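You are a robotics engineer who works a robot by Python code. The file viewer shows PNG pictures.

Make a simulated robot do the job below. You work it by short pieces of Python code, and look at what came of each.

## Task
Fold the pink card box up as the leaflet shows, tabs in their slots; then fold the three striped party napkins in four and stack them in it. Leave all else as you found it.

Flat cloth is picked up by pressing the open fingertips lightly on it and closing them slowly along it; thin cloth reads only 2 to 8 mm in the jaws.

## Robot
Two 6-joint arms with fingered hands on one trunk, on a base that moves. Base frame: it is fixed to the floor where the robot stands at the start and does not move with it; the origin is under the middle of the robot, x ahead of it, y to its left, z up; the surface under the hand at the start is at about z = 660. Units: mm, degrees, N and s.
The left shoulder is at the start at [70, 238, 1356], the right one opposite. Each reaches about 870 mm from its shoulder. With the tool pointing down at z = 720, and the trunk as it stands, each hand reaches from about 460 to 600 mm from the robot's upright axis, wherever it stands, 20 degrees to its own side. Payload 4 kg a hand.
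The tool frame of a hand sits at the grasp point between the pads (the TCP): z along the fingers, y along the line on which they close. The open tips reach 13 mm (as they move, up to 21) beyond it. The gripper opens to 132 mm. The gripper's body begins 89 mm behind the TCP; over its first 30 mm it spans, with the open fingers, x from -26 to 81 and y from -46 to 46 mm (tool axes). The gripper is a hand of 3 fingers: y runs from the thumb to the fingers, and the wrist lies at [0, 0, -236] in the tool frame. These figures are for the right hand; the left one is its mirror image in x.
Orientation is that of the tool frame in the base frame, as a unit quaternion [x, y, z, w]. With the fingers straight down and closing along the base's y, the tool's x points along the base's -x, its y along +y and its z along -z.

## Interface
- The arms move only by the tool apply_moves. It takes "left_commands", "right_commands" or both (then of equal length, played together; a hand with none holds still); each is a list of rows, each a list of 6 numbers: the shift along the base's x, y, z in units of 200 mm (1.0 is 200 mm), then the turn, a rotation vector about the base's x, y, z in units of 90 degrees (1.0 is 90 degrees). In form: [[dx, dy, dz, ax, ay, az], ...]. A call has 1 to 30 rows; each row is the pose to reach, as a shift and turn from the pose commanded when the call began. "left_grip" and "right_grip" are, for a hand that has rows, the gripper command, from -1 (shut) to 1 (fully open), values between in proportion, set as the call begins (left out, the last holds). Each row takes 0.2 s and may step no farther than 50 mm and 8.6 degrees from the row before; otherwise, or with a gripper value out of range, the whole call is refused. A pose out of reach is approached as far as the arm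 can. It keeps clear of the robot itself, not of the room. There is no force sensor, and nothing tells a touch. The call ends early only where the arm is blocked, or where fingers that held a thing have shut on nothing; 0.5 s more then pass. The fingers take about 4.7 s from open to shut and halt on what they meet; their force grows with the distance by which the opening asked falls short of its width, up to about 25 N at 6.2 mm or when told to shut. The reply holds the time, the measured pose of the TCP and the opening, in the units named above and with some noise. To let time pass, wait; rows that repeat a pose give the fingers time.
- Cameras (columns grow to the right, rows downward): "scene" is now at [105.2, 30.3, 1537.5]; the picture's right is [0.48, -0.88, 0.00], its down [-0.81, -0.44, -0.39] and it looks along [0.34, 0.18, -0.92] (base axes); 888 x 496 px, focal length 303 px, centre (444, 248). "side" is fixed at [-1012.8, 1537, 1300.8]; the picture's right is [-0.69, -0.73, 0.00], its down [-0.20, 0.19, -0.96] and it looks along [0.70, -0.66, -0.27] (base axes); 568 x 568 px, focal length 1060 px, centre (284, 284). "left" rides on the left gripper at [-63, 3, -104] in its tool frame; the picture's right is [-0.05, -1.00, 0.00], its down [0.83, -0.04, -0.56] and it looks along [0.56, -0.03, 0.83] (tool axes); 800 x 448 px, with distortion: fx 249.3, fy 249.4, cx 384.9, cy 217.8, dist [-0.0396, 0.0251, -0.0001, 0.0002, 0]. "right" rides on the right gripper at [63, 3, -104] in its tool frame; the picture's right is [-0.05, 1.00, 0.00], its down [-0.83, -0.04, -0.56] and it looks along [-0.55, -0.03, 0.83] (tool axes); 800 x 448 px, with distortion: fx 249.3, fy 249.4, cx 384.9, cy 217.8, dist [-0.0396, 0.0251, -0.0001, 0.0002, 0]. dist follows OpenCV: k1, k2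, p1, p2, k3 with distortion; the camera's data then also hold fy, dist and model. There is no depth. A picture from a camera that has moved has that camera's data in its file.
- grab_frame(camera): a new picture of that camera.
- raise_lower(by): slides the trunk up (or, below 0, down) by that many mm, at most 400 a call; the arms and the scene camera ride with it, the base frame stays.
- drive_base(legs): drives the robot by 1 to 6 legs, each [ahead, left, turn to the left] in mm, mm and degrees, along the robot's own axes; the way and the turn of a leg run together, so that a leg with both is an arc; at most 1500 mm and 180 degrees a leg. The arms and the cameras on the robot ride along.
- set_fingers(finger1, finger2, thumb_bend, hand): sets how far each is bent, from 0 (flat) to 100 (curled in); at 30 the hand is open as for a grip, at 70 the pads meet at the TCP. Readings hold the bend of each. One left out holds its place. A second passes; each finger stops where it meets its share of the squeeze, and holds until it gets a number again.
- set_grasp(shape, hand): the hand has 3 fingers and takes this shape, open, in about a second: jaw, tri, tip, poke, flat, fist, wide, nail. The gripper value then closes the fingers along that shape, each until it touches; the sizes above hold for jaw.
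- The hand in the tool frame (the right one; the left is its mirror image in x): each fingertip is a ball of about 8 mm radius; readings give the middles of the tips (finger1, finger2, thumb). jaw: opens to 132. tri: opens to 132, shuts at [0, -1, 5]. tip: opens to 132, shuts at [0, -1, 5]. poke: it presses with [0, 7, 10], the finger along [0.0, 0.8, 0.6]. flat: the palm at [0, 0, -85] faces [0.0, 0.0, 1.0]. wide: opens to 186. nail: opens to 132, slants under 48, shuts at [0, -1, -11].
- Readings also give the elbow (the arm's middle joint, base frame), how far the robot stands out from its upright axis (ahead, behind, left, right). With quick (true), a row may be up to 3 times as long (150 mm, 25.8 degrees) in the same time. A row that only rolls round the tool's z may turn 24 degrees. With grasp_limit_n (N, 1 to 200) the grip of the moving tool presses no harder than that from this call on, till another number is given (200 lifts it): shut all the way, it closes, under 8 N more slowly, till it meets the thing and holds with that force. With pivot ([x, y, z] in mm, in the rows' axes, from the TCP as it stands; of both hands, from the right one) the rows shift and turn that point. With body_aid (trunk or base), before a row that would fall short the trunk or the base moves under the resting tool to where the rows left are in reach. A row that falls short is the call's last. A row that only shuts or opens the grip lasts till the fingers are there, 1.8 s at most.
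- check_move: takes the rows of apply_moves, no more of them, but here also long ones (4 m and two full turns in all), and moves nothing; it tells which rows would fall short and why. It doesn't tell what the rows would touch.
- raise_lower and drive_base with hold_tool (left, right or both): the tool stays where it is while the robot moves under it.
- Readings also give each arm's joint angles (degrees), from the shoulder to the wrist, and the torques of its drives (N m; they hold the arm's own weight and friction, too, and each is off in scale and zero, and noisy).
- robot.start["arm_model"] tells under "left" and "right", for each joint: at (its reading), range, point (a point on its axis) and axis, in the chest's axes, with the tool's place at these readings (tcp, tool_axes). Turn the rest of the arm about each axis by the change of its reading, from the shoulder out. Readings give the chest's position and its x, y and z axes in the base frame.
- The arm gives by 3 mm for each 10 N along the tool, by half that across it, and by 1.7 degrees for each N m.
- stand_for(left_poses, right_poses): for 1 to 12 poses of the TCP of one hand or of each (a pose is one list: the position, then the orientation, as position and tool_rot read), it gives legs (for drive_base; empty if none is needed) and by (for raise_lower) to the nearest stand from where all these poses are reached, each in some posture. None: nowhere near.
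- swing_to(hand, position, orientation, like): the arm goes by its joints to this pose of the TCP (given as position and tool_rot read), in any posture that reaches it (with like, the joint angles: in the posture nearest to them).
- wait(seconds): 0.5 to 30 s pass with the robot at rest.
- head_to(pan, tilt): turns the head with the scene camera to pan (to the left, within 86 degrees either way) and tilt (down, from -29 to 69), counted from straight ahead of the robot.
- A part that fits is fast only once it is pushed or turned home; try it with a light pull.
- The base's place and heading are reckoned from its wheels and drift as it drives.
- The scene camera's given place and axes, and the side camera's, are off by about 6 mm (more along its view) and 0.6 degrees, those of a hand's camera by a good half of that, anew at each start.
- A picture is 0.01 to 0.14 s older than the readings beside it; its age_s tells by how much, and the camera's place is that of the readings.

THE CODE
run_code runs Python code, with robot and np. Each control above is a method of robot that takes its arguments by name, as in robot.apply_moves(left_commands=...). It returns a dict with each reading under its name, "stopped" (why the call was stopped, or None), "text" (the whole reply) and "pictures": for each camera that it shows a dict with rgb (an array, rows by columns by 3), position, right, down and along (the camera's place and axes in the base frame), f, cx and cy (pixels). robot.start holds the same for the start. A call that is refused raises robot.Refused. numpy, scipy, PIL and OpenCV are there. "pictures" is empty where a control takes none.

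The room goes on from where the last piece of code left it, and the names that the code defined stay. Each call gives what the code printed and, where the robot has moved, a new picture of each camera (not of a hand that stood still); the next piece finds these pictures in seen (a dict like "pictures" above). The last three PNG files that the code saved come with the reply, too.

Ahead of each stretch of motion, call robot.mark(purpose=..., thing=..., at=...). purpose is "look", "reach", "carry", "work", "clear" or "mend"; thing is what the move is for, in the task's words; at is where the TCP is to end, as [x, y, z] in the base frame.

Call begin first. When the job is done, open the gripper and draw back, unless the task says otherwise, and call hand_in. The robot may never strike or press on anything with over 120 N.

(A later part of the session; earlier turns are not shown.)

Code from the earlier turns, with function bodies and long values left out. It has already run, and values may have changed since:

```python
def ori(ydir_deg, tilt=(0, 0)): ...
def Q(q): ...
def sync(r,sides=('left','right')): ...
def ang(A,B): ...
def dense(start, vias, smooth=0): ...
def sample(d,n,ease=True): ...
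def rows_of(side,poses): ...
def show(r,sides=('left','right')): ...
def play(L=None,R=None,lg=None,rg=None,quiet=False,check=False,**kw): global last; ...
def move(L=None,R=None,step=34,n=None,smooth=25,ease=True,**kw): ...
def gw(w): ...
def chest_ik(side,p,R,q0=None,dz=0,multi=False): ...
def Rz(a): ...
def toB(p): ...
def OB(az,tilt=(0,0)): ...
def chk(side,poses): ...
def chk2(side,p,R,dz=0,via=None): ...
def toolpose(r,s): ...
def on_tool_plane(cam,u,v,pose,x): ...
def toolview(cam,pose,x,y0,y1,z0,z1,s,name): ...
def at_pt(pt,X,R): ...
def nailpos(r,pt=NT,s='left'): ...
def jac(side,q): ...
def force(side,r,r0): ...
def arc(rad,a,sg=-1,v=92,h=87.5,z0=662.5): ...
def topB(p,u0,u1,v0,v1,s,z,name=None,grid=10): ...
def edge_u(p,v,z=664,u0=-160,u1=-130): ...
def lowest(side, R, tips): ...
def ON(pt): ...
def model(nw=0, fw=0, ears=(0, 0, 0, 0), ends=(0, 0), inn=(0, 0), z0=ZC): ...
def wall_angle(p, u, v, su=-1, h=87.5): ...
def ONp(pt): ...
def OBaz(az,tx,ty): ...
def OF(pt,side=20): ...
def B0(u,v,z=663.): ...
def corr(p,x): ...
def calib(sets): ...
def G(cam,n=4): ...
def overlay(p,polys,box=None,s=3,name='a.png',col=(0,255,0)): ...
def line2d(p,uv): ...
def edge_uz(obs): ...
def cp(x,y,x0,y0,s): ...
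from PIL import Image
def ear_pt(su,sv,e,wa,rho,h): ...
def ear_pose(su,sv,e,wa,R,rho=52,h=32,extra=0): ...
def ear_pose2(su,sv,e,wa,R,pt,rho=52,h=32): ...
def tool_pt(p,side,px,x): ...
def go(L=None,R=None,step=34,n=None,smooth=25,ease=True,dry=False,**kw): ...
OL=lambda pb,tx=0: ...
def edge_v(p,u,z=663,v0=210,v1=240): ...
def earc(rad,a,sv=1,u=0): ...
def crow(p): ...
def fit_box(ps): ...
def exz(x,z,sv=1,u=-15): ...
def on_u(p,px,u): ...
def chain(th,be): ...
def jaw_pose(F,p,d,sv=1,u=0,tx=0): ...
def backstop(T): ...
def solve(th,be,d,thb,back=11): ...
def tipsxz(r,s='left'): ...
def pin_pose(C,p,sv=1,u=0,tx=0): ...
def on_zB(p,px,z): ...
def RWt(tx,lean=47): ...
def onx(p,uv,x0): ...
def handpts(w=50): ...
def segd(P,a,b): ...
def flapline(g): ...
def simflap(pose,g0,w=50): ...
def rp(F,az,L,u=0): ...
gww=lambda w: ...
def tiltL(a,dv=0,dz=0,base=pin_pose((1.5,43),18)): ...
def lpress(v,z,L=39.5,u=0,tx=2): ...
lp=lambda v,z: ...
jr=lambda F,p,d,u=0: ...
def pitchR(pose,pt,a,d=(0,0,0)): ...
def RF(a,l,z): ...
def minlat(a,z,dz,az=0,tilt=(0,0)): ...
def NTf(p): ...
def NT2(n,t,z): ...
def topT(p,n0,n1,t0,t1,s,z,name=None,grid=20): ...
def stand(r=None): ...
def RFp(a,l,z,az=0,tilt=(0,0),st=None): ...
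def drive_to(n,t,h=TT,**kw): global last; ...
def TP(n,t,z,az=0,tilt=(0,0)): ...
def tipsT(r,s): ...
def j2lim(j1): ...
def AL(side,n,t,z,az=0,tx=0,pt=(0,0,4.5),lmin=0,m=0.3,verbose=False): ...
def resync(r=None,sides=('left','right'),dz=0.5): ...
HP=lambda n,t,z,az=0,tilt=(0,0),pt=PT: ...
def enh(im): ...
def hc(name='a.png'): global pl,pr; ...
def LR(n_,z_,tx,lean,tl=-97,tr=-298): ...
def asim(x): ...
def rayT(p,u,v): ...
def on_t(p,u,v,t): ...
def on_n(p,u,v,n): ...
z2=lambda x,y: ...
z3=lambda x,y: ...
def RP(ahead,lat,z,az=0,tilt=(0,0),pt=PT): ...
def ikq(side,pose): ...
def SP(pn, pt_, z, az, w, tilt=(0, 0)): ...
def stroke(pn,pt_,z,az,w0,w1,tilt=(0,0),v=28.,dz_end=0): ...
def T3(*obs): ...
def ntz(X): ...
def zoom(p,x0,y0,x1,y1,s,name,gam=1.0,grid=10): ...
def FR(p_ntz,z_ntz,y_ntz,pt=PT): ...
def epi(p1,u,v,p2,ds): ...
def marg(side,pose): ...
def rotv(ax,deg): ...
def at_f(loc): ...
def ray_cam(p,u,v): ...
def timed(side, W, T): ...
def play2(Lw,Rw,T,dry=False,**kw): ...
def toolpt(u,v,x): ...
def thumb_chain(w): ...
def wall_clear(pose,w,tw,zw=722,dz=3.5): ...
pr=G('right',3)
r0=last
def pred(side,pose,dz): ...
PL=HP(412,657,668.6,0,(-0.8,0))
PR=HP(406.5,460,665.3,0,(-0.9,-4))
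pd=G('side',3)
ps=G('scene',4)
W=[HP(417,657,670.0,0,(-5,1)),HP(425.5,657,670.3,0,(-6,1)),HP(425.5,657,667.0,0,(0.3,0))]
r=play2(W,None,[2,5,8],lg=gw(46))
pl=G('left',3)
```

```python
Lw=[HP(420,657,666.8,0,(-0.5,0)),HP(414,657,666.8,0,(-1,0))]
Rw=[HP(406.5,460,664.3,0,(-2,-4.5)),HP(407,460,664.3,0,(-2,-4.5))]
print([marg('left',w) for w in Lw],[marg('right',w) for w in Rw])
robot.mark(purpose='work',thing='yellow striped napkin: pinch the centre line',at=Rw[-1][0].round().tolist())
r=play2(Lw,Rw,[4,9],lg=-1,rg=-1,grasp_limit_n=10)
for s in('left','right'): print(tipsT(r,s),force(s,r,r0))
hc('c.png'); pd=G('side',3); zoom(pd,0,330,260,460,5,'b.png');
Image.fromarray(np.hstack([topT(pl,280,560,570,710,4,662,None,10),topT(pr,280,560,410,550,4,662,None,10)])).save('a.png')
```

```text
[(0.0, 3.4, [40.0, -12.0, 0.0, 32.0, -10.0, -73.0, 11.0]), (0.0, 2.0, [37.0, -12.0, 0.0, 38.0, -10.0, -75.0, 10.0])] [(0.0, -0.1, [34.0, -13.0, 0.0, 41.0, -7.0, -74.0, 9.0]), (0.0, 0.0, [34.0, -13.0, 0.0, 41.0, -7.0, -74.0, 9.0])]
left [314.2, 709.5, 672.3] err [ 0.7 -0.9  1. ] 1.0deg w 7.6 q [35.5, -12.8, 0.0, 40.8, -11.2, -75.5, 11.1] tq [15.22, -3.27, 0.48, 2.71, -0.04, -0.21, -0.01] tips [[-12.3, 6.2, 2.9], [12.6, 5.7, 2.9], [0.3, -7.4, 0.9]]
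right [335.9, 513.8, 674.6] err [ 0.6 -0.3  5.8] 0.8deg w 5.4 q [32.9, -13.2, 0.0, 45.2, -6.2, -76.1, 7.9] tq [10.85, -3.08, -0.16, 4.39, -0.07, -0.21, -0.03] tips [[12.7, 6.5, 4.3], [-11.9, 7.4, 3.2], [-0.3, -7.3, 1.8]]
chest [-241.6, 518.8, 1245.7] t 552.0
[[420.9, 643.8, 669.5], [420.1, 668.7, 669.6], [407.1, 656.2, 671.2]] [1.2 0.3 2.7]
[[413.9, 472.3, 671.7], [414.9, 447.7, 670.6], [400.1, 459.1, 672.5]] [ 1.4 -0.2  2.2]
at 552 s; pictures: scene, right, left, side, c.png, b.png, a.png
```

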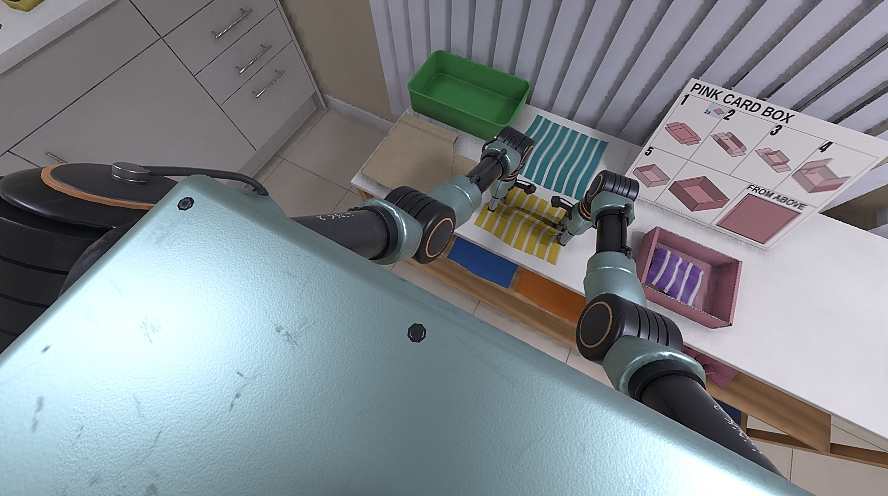

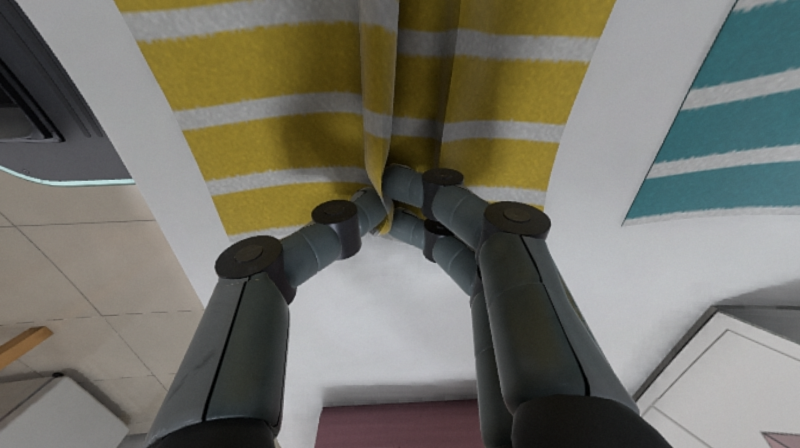

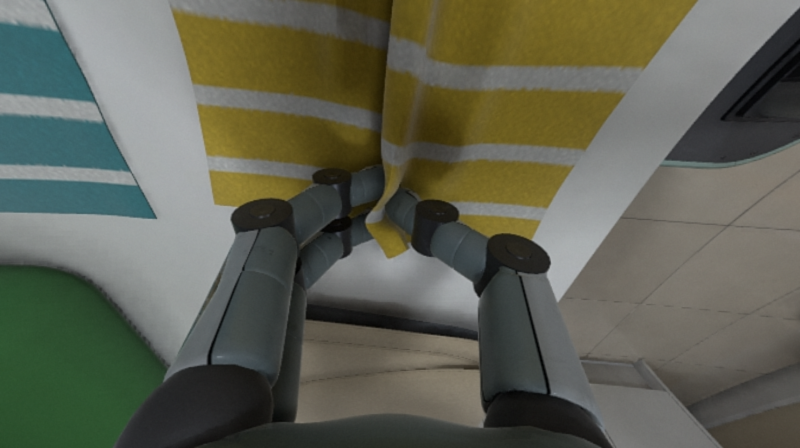

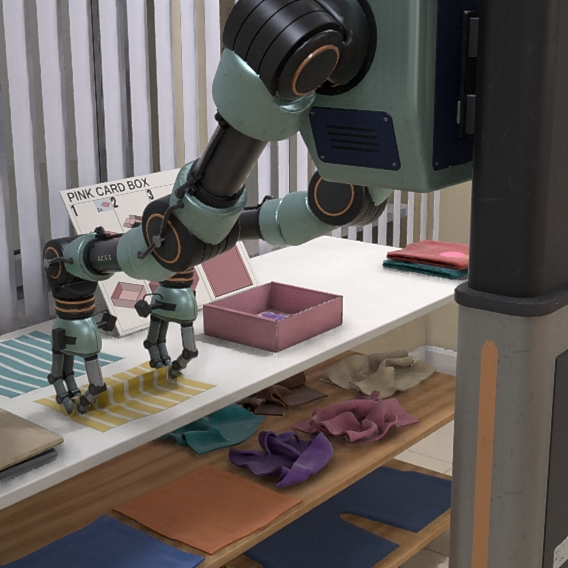

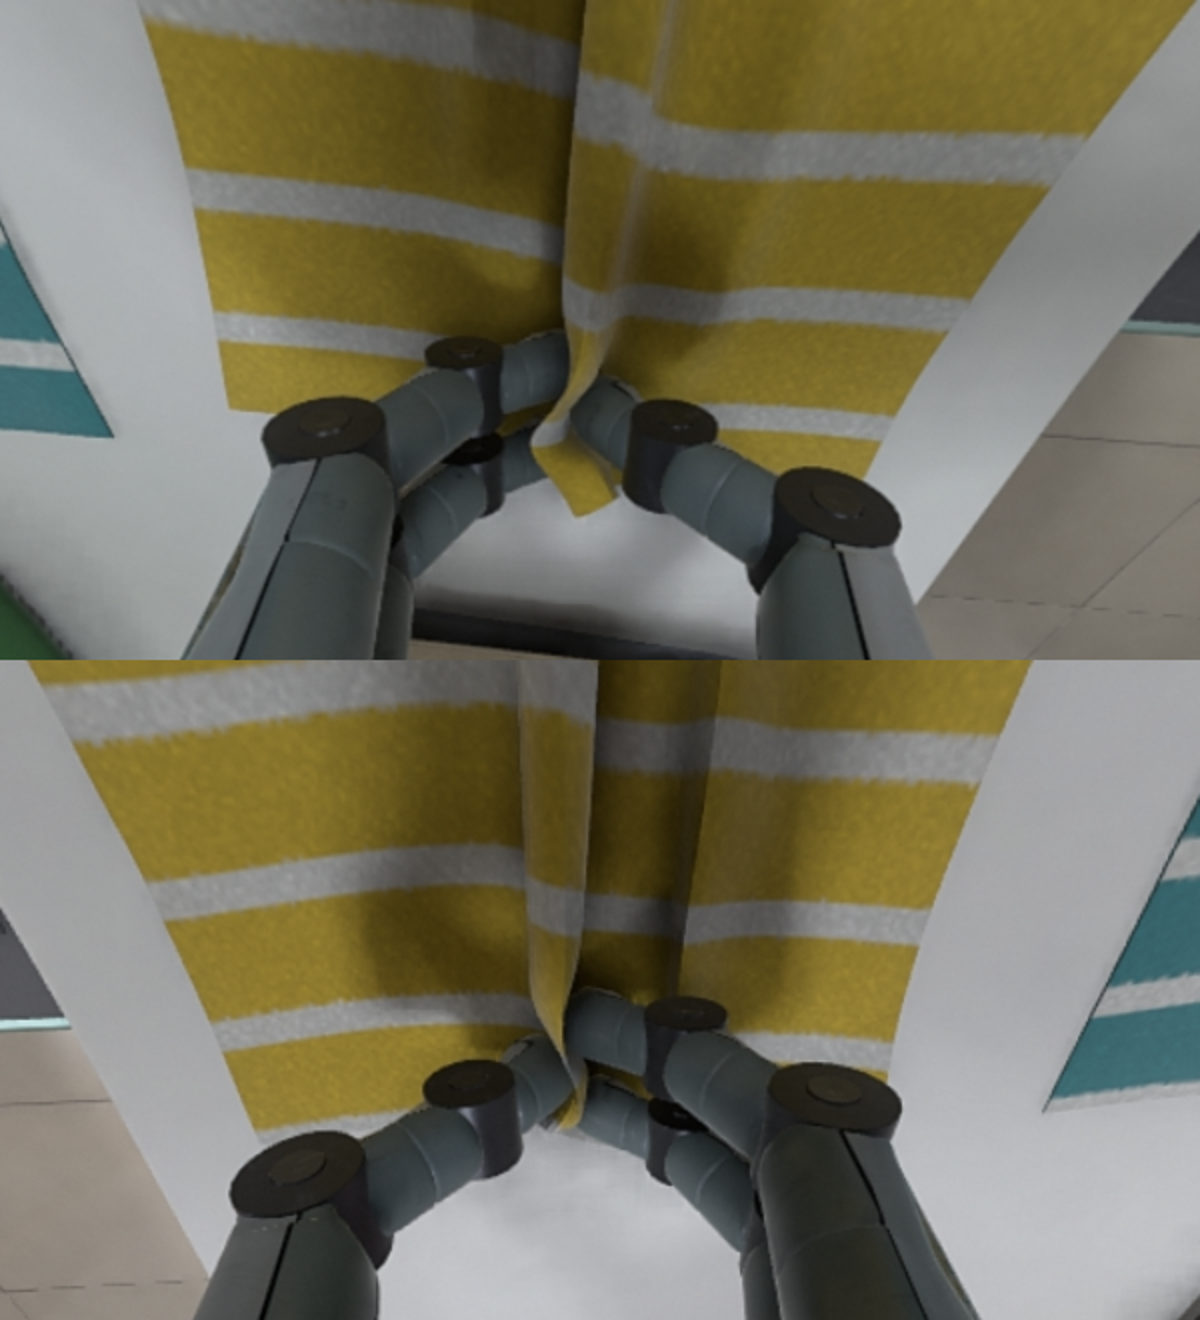

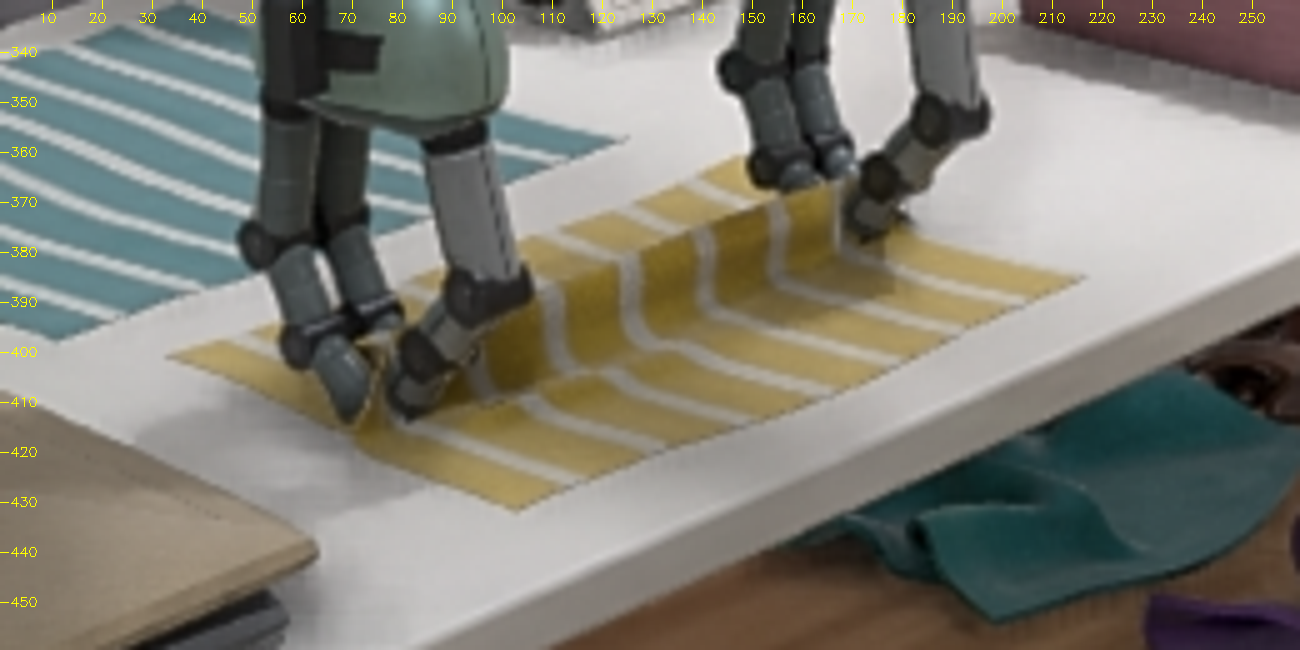

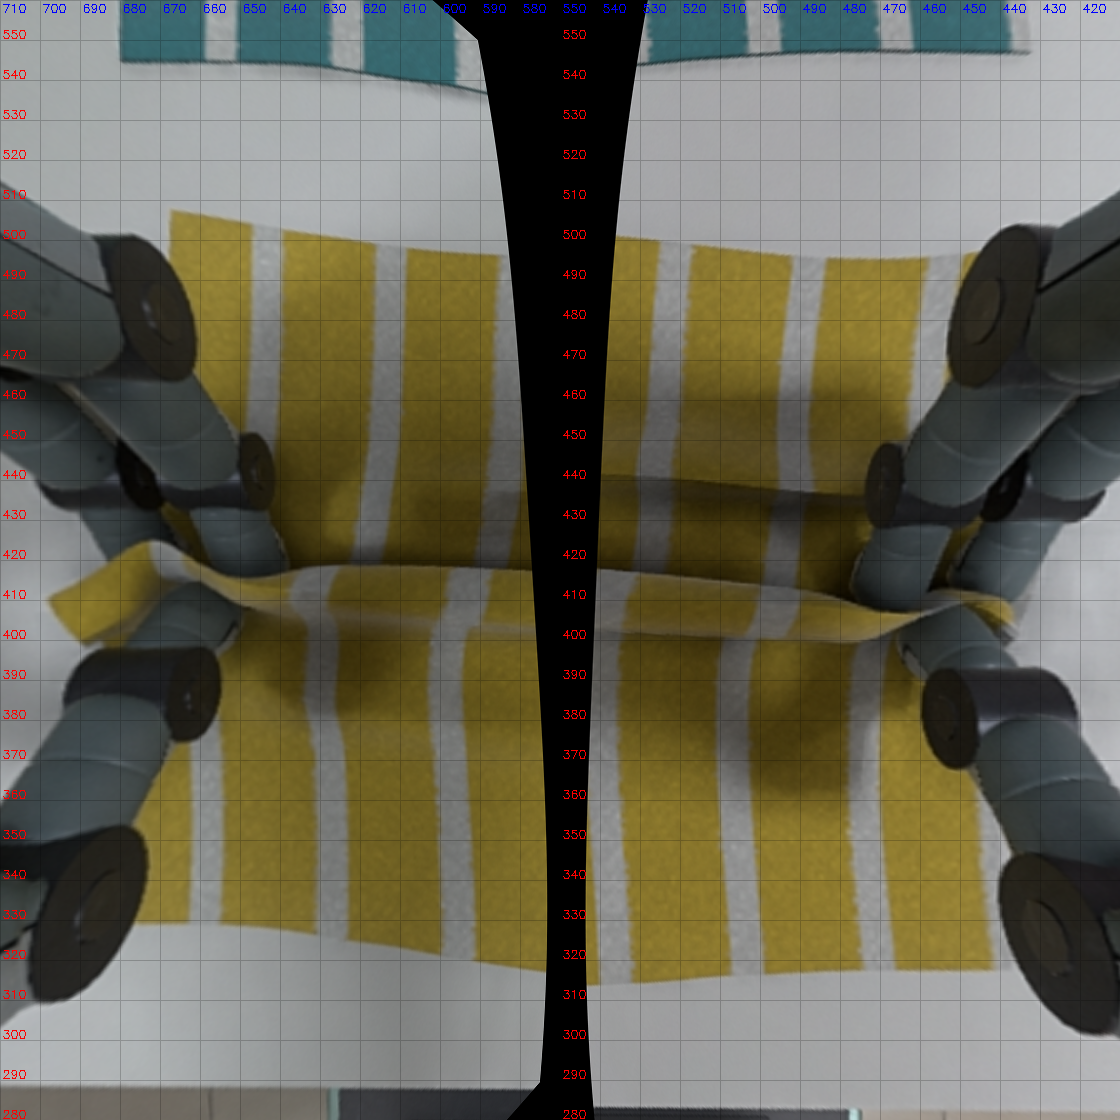

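```python
Lw=[AL('left',413,654,715,0,0,lmin=2,m=0.6,verbose=True),AL('left',405,647,772,0,2,lmin=3,m=0.6,verbose=True),AL('left',385,645.5,786,0,6,lmin=3,m=0.6,verbose=True)]
Rw=[AL('right',408,457,712,0,0,lmin=2,m=0.6,verbose=True),AL('right',404,450,770,0,2,lmin=3,m=0.6,verbose=True),AL('right',385,448.5,785,0,6,lmin=3,m=0.6,verbose=True)]
robot.mark(purpose='work',thing='yellow striped napkin: lift into the first fold',at=Rw[-1][0].round().tolist())
r=play2(Lw,Rw,[4,8,11])
for s in('left','right'): print(tipsT(r,s))
hc('c.png'); pd=G('side',3); zoom(pd,30,280,290,440,5,'b.png');
ps=G('scene',4); zoom(ps,450,170,610,290,7,'a.png');
```

```text
left (413, 654, 715) lean 4.0 [ 33. -12.   0.  53.  -6. -87.   7.] e 0.0
left (405, 647, 772) lean 9.0 [ 32. -12.   0.  65.  -1. -99.   7.] e 0.0
left (385, 645.5, 786) lean 10.0 [  32.  -12.    0.   68.    1. -105.    7.] e 0.0
right (408, 457, 712) lean 10.0 [ 32. -12.   0.  54.   0. -86.   6.] e 0.0
right (404, 450, 770) lean 10.0 [ 32. -12.   0.  64.  -0. -98.   6.] e 0.0
right (385, 448.5, 785) lean 11.0 [  32.  -12.    0.   67.    2. -105.    7.] e 0.0
left [287.1, 695.1, 790.5] err [ 0.2 -0.6  0.1] 1.1deg w 0.5 q [30.7, -12.3, 0.0, 70.0, -0.1, -105.3, 7.9] tq [16.96, -2.4, 0.42, 3.76, -0.02, -0.19, -0.07] tips [[-11.8, 4.9, 3.8], [12.0, 5.0, 5.3], [0.5, -7.5, 3.5]]
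right [316.1, 498.5, 793.6] err [ 0.2 -0.7  4.2] 0.8deg w 3.0 q [31.6, -11.3, 0.0, 69.1, 2.9, -105.9, 6.5] tq [13.38, -1.76, -0.16, 5.96, 0.0, -0.1, -0.01] tips [[12.4, 5.4, 3.6], [-12.1, 6.6, 3.9], [-0.3, -7.3, 1.8]]
chest [-240.8, 518.8, 1245.6] t 554.7
[[390.4, 633.5, 788.3], [389.7, 656.7, 782.8], [377.8, 645.5, 787.7]]
[[390.6, 459.9, 792.1], [391.6, 436.0, 786.7], [378.1, 446.9, 792.5]]
at 556 s; pictures: scene, right, left, side, c.png, b.png, a.png
```

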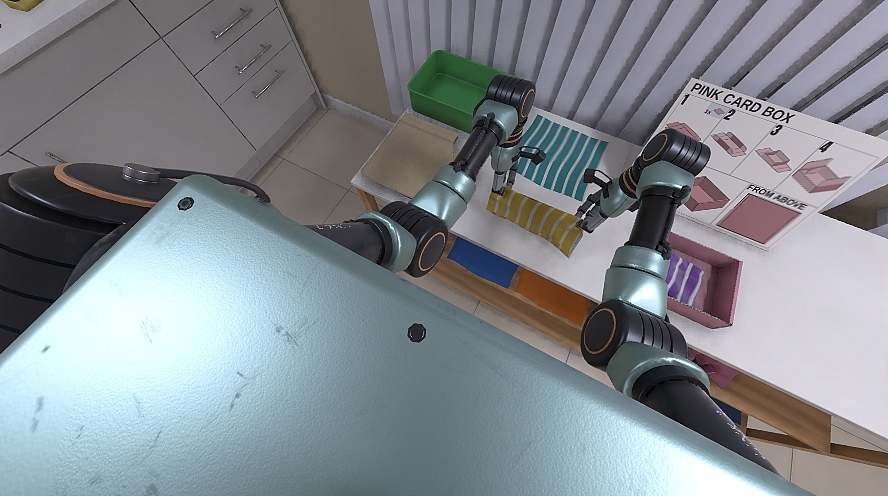

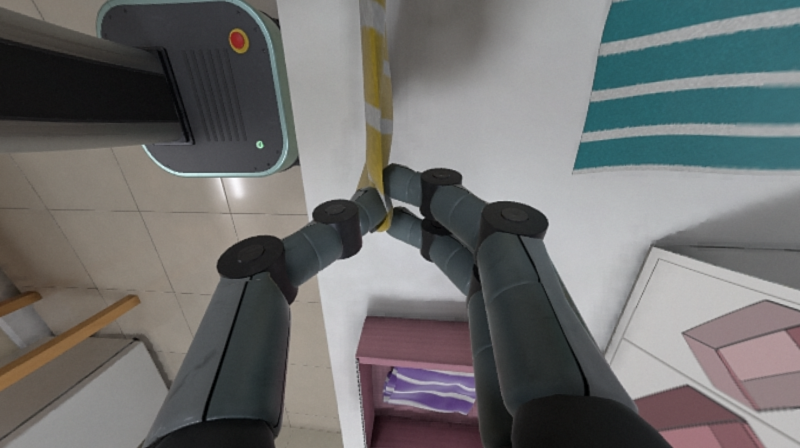

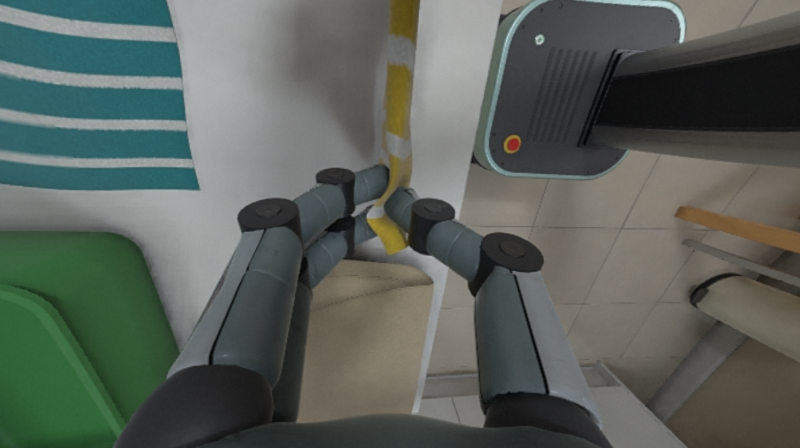

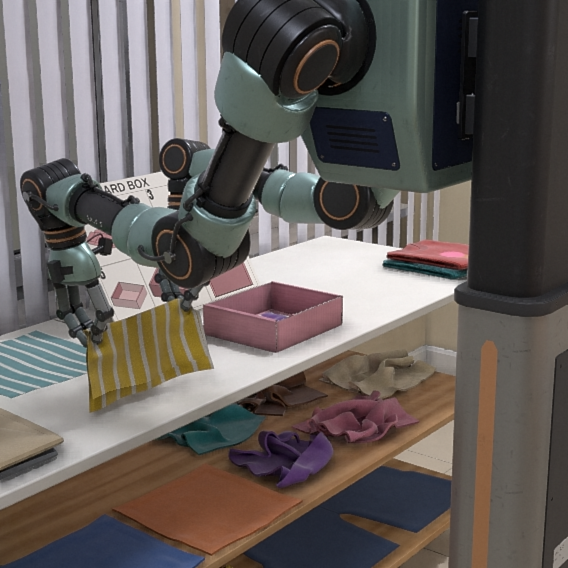

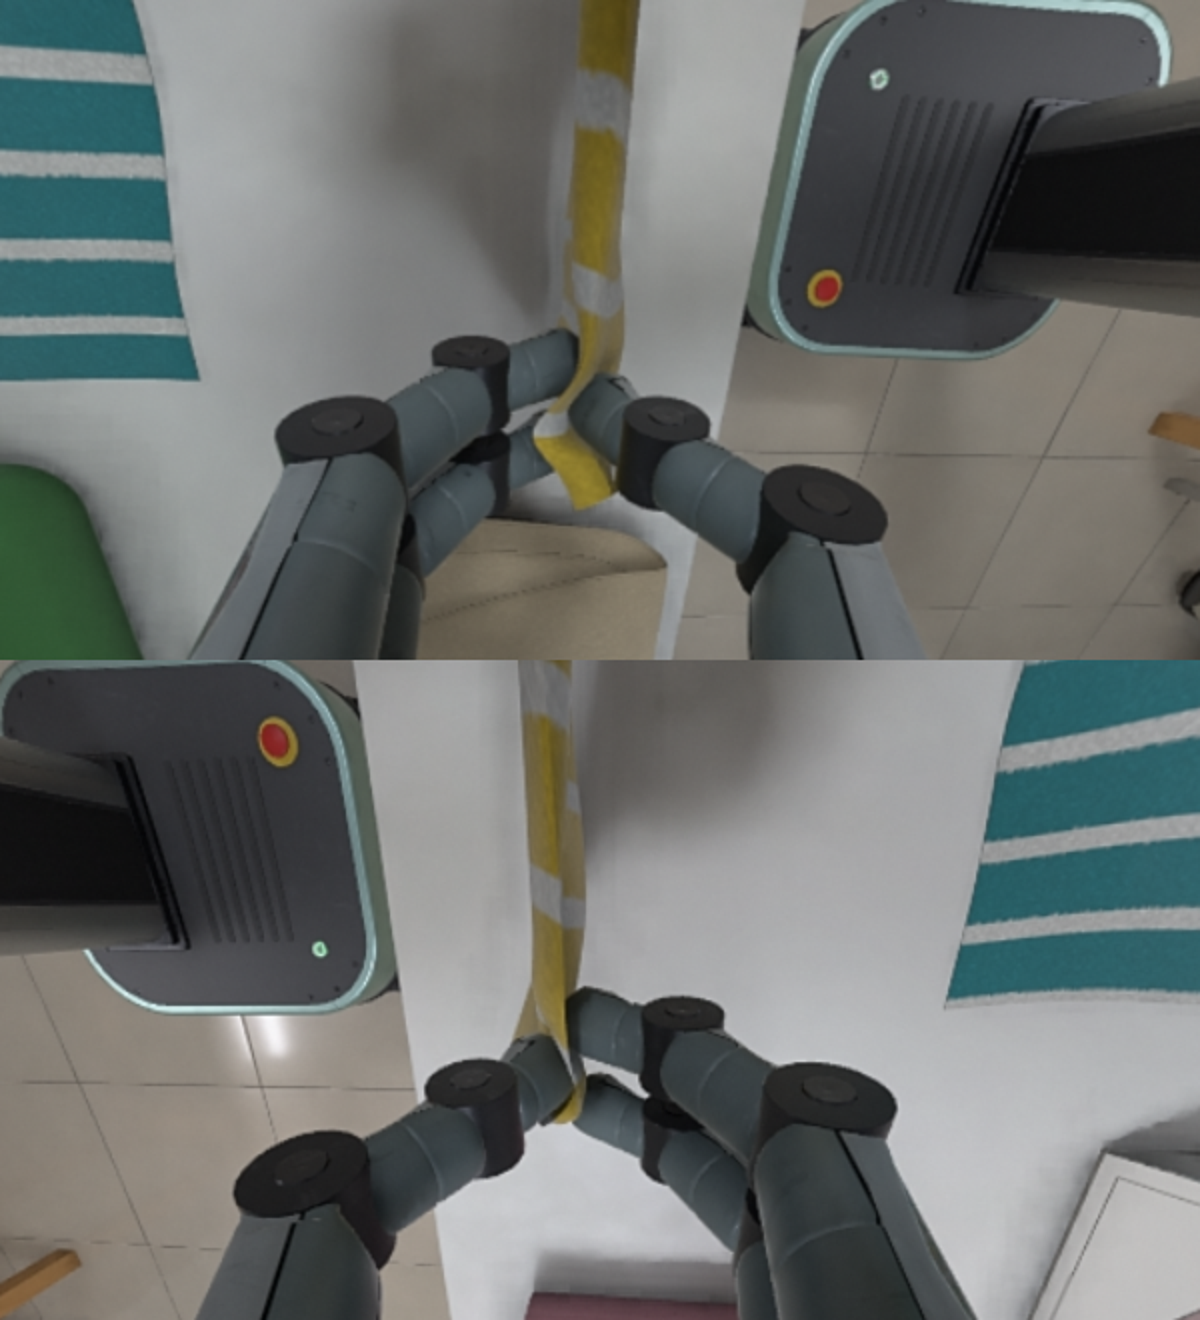

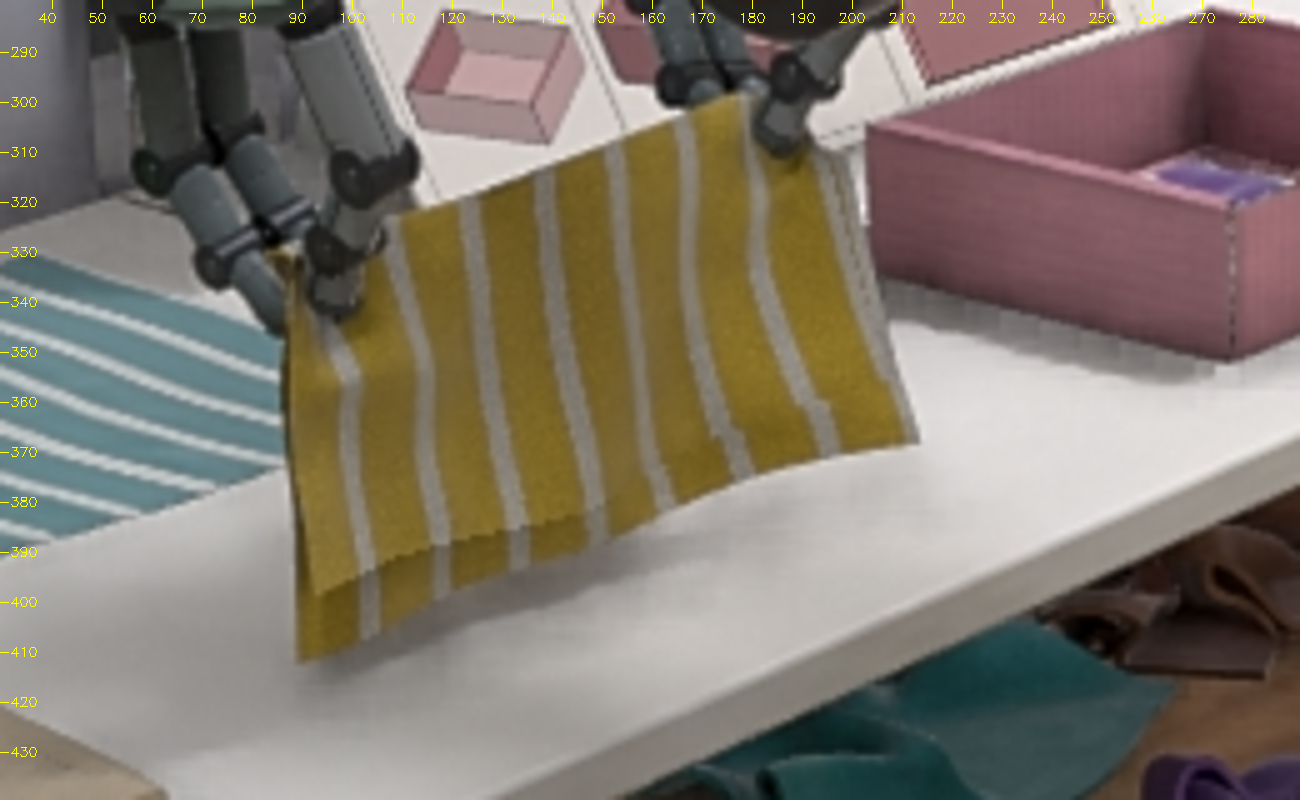

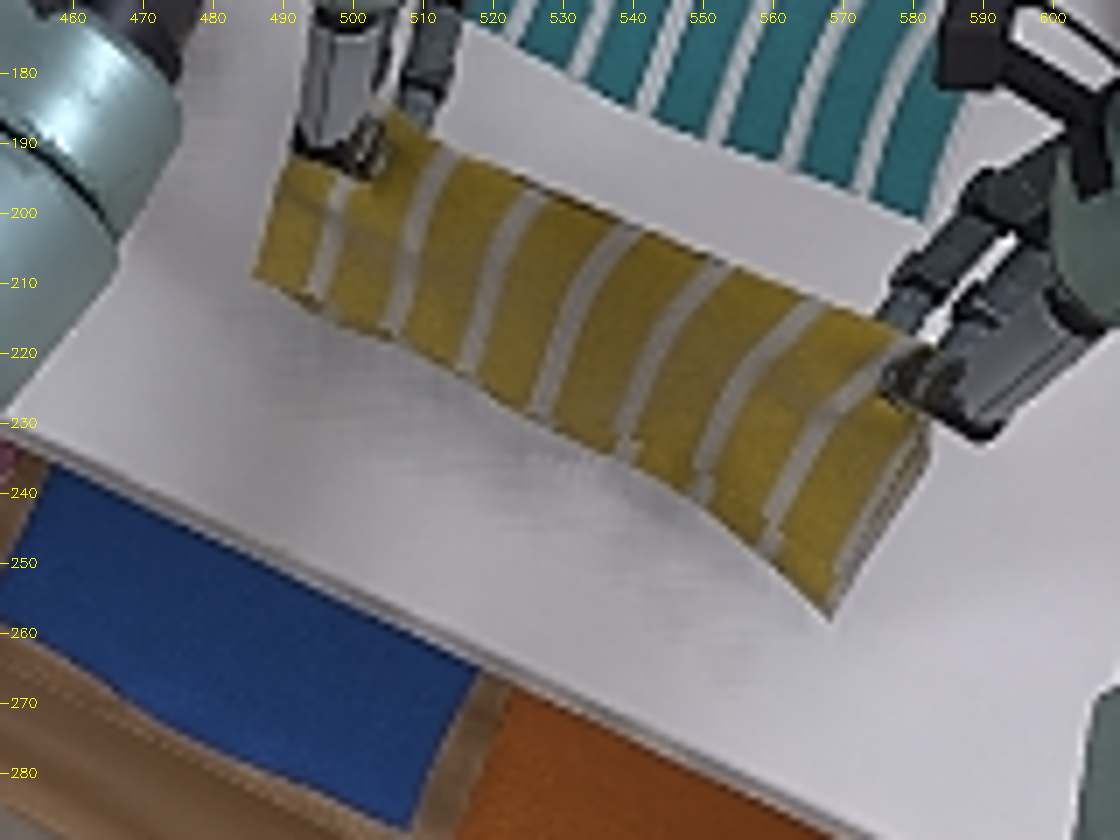

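```python
X,e=T3((pd,92.5,398.5),(ps,485.8,209)); print('near-left',ntz(X),e)
X,e=T3((pd,89.5,412),(ps,485.8,209)); print('far-left?',ntz(X),e)
X,e=T3((pd,213.3,368),(ps,568,258)); print('far-right',ntz(X),e)
X,e=T3((pd,207.5,356),(ps,569,251)); print('near-right',ntz(X),e)
X,e=T3((pd,176.5,366.5),(ps,549.5,237)); print('near s6',ntz(X),e)
X,e=T3((pd,178,375.5),(ps,549,242)); print('far s6',ntz(X),e)
for t in (665,675): print(t,on_t(pd,92.5,398.5,t),on_t(pd,89.5,412,t))
zoom(pd,75,290,225,420,9,'b.png',gam=0.8);
```

```text
near-left [366.8 672.6 700.9] [array([-0.4, -0.2]), array([0.1, 0.3])]
far-left? [377.4 674.  678.2] [array([-2.1, -1. ]), array([0.2, 1.3])]
far-right [346.6 420.9 680. ] [array([-0.4, -0.1]), array([0.1, 0.3])]
near-right [352.9 429.2 702.8] [array([-1.1, -0.3]), array([0.1, 0.8])]
near s6 [369.9 487.  697.5] [array([-1.1, -0.4]), array([0.1, 0.8])]
far s6 [368.4 482.1 679.5] [array([0.4, 0.2]), array([-0. , -0.2])]
665 [374.4 665.  696.3] [383. 665. 672.]
675 [363.  675.  702.2] [371.5 675.  678.2]
at 556 s; pictures: b.png
```

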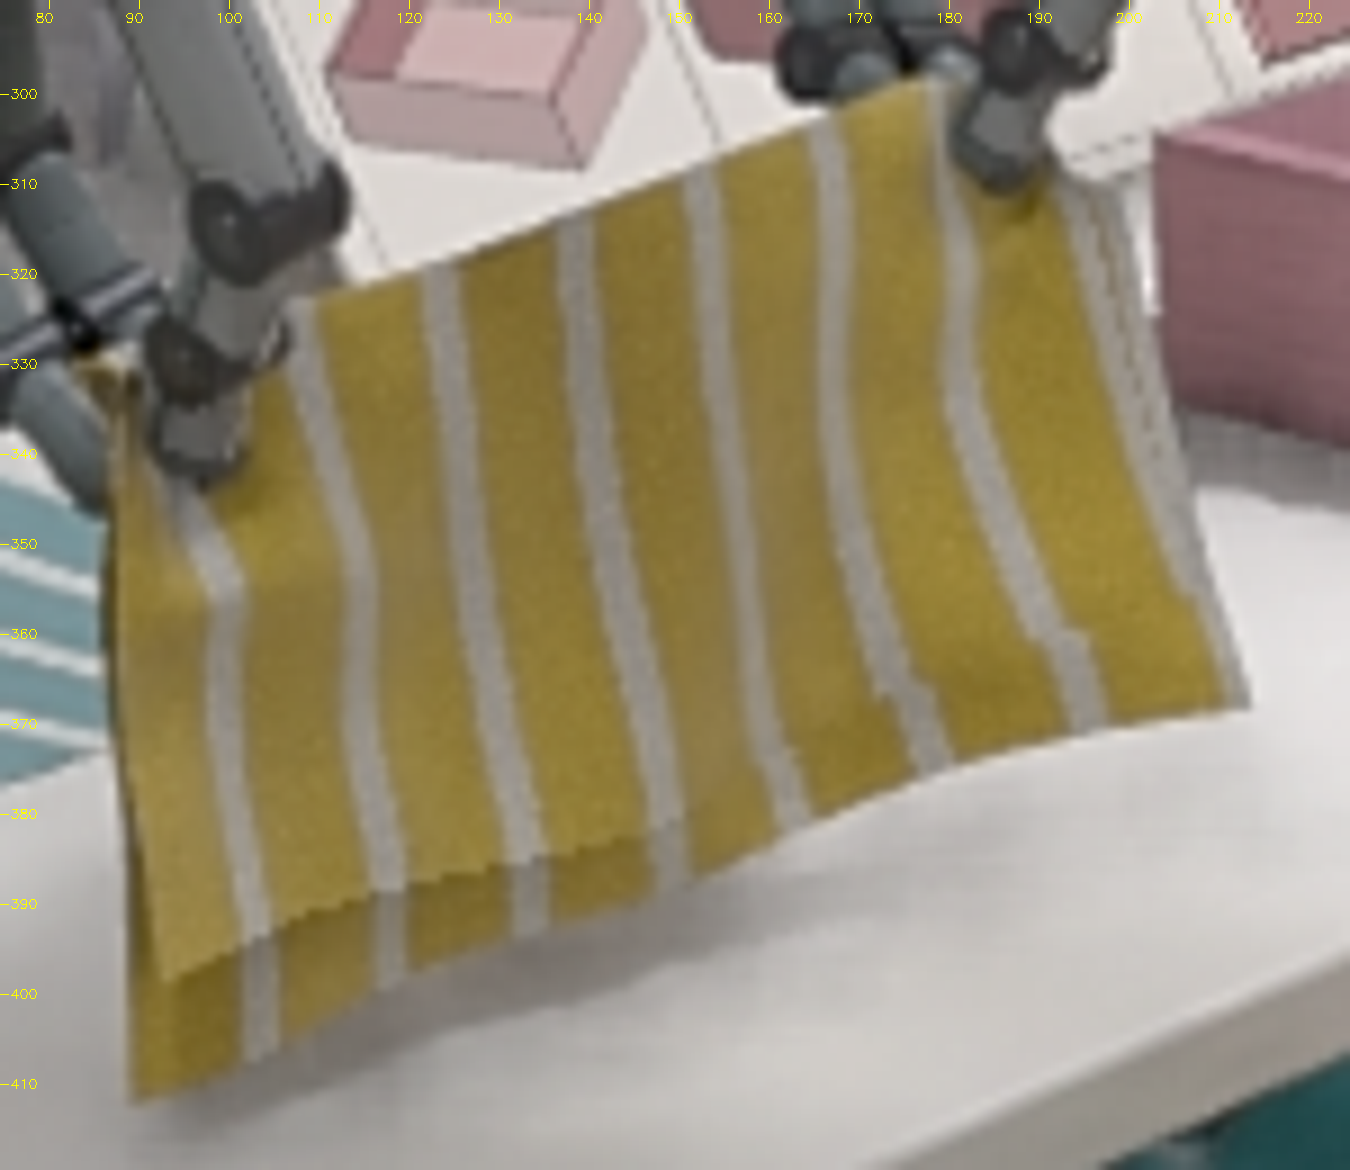

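```python
way=[(334,781,14),(345,760,15),(373,724,12),(403,694,6),(426,679,1.5)]
Lw=[AL('left',n,645.5,z,0,tx,lmin=3,m=0.6,verbose=True) for n,z,tx in way]
Rw=[AL('right',n,448.5,z-3,0,tx,lmin=3,m=0.6,verbose=True) for n,z,tx in way]
T=[4,6,9,12,15]
play2(Lw,Rw,T,dry=True)
robot.mark(purpose='work',thing='yellow striped napkin: lay the first fold',at=Rw[-1][0].round().tolist())
r=play2(Lw,Rw,T)
hc('c.png'); pd=G('side',3); zoom(pd,0,320,260,460,5,'b.png');
Image.fromarray(np.hstack([topT(pl,280,500,550,700,4,662,None,10),topT(pr,280,500,400,550,4,662,None,10)])).save('a.png')
```

```text
left (334, 645.5, 781) lean 14.0 [  27.  -10.    0.   73.    7. -113.    8.] e 0.0
left (345, 645.5, 760) lean 10.0 [  31.  -11.    0.   64.    2. -109.    8.] e 0.0
left (373, 645.5, 724) lean 3.0 [ 36. -13.   0.  49.  -6. -97.   9.] e 0.0
left (403, 645.5, 694) lean 3.0 [ 40. -12.   0.  38.  -5. -84.   9.] e 0.0
left (426, 645.5, 679) lean 3.0 [ 44. -12.   0.  28.  -5. -74.  10.] e 0.0
right (334, 448.5, 778) lean 15.0 [  27.  -10.    0.   72.    8. -112.    8.] e 0.0
right (345, 448.5, 757) lean 11.0 [  31.  -11.    0.   63.    3. -108.    7.] e 0.0
right (373, 448.5, 721) lean 3.0 [ 37. -13.   0.  47.  -6. -96.   9.] e 0.0
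right (403, 448.5, 691) lean 3.0 [ 41. -12.   0.  35.  -6. -82.   9.] e 0.0
right (426, 448.5, 676) lean 3.0 [ 46. -12.   0.  23.  -5. -71.  10.] e 0.0
in reach
left [328.5, 700.5, 682.5] err [ 1.3 -0.6 -1. ] 1.0deg w 0.5 q [42.7, -12.0, 0.0, 30.6, -6.1, -74.3, 10.9] tq [18.3, -3.05, 0.49, 3.79, -0.09, -0.04, 0.0] tips [[-11.8, 4.9, 3.8], [12.0, 5.0, 5.3], [0.5, -7.5, 3.5]]
right [356.9, 505.1, 683.9] err [ 0.8 -0.6  3.4] 0.9deg w 3.0 q [43.7, -11.7, 0.0, 29.0, -4.6, -74.2, 9.1] tq [14.69, -2.85, 0.14, 5.41, -0.07, 0.04, 0.01] tips [[12.4, 5.4, 3.6], [-12.1, 6.6, 3.9], [-0.3, -7.3, 1.8]]
chest [-240.4, 519.0, 1245.6] t 559.7
at 560 s; pictures: scene, right, left, side, c.png, b.png, a.png
```

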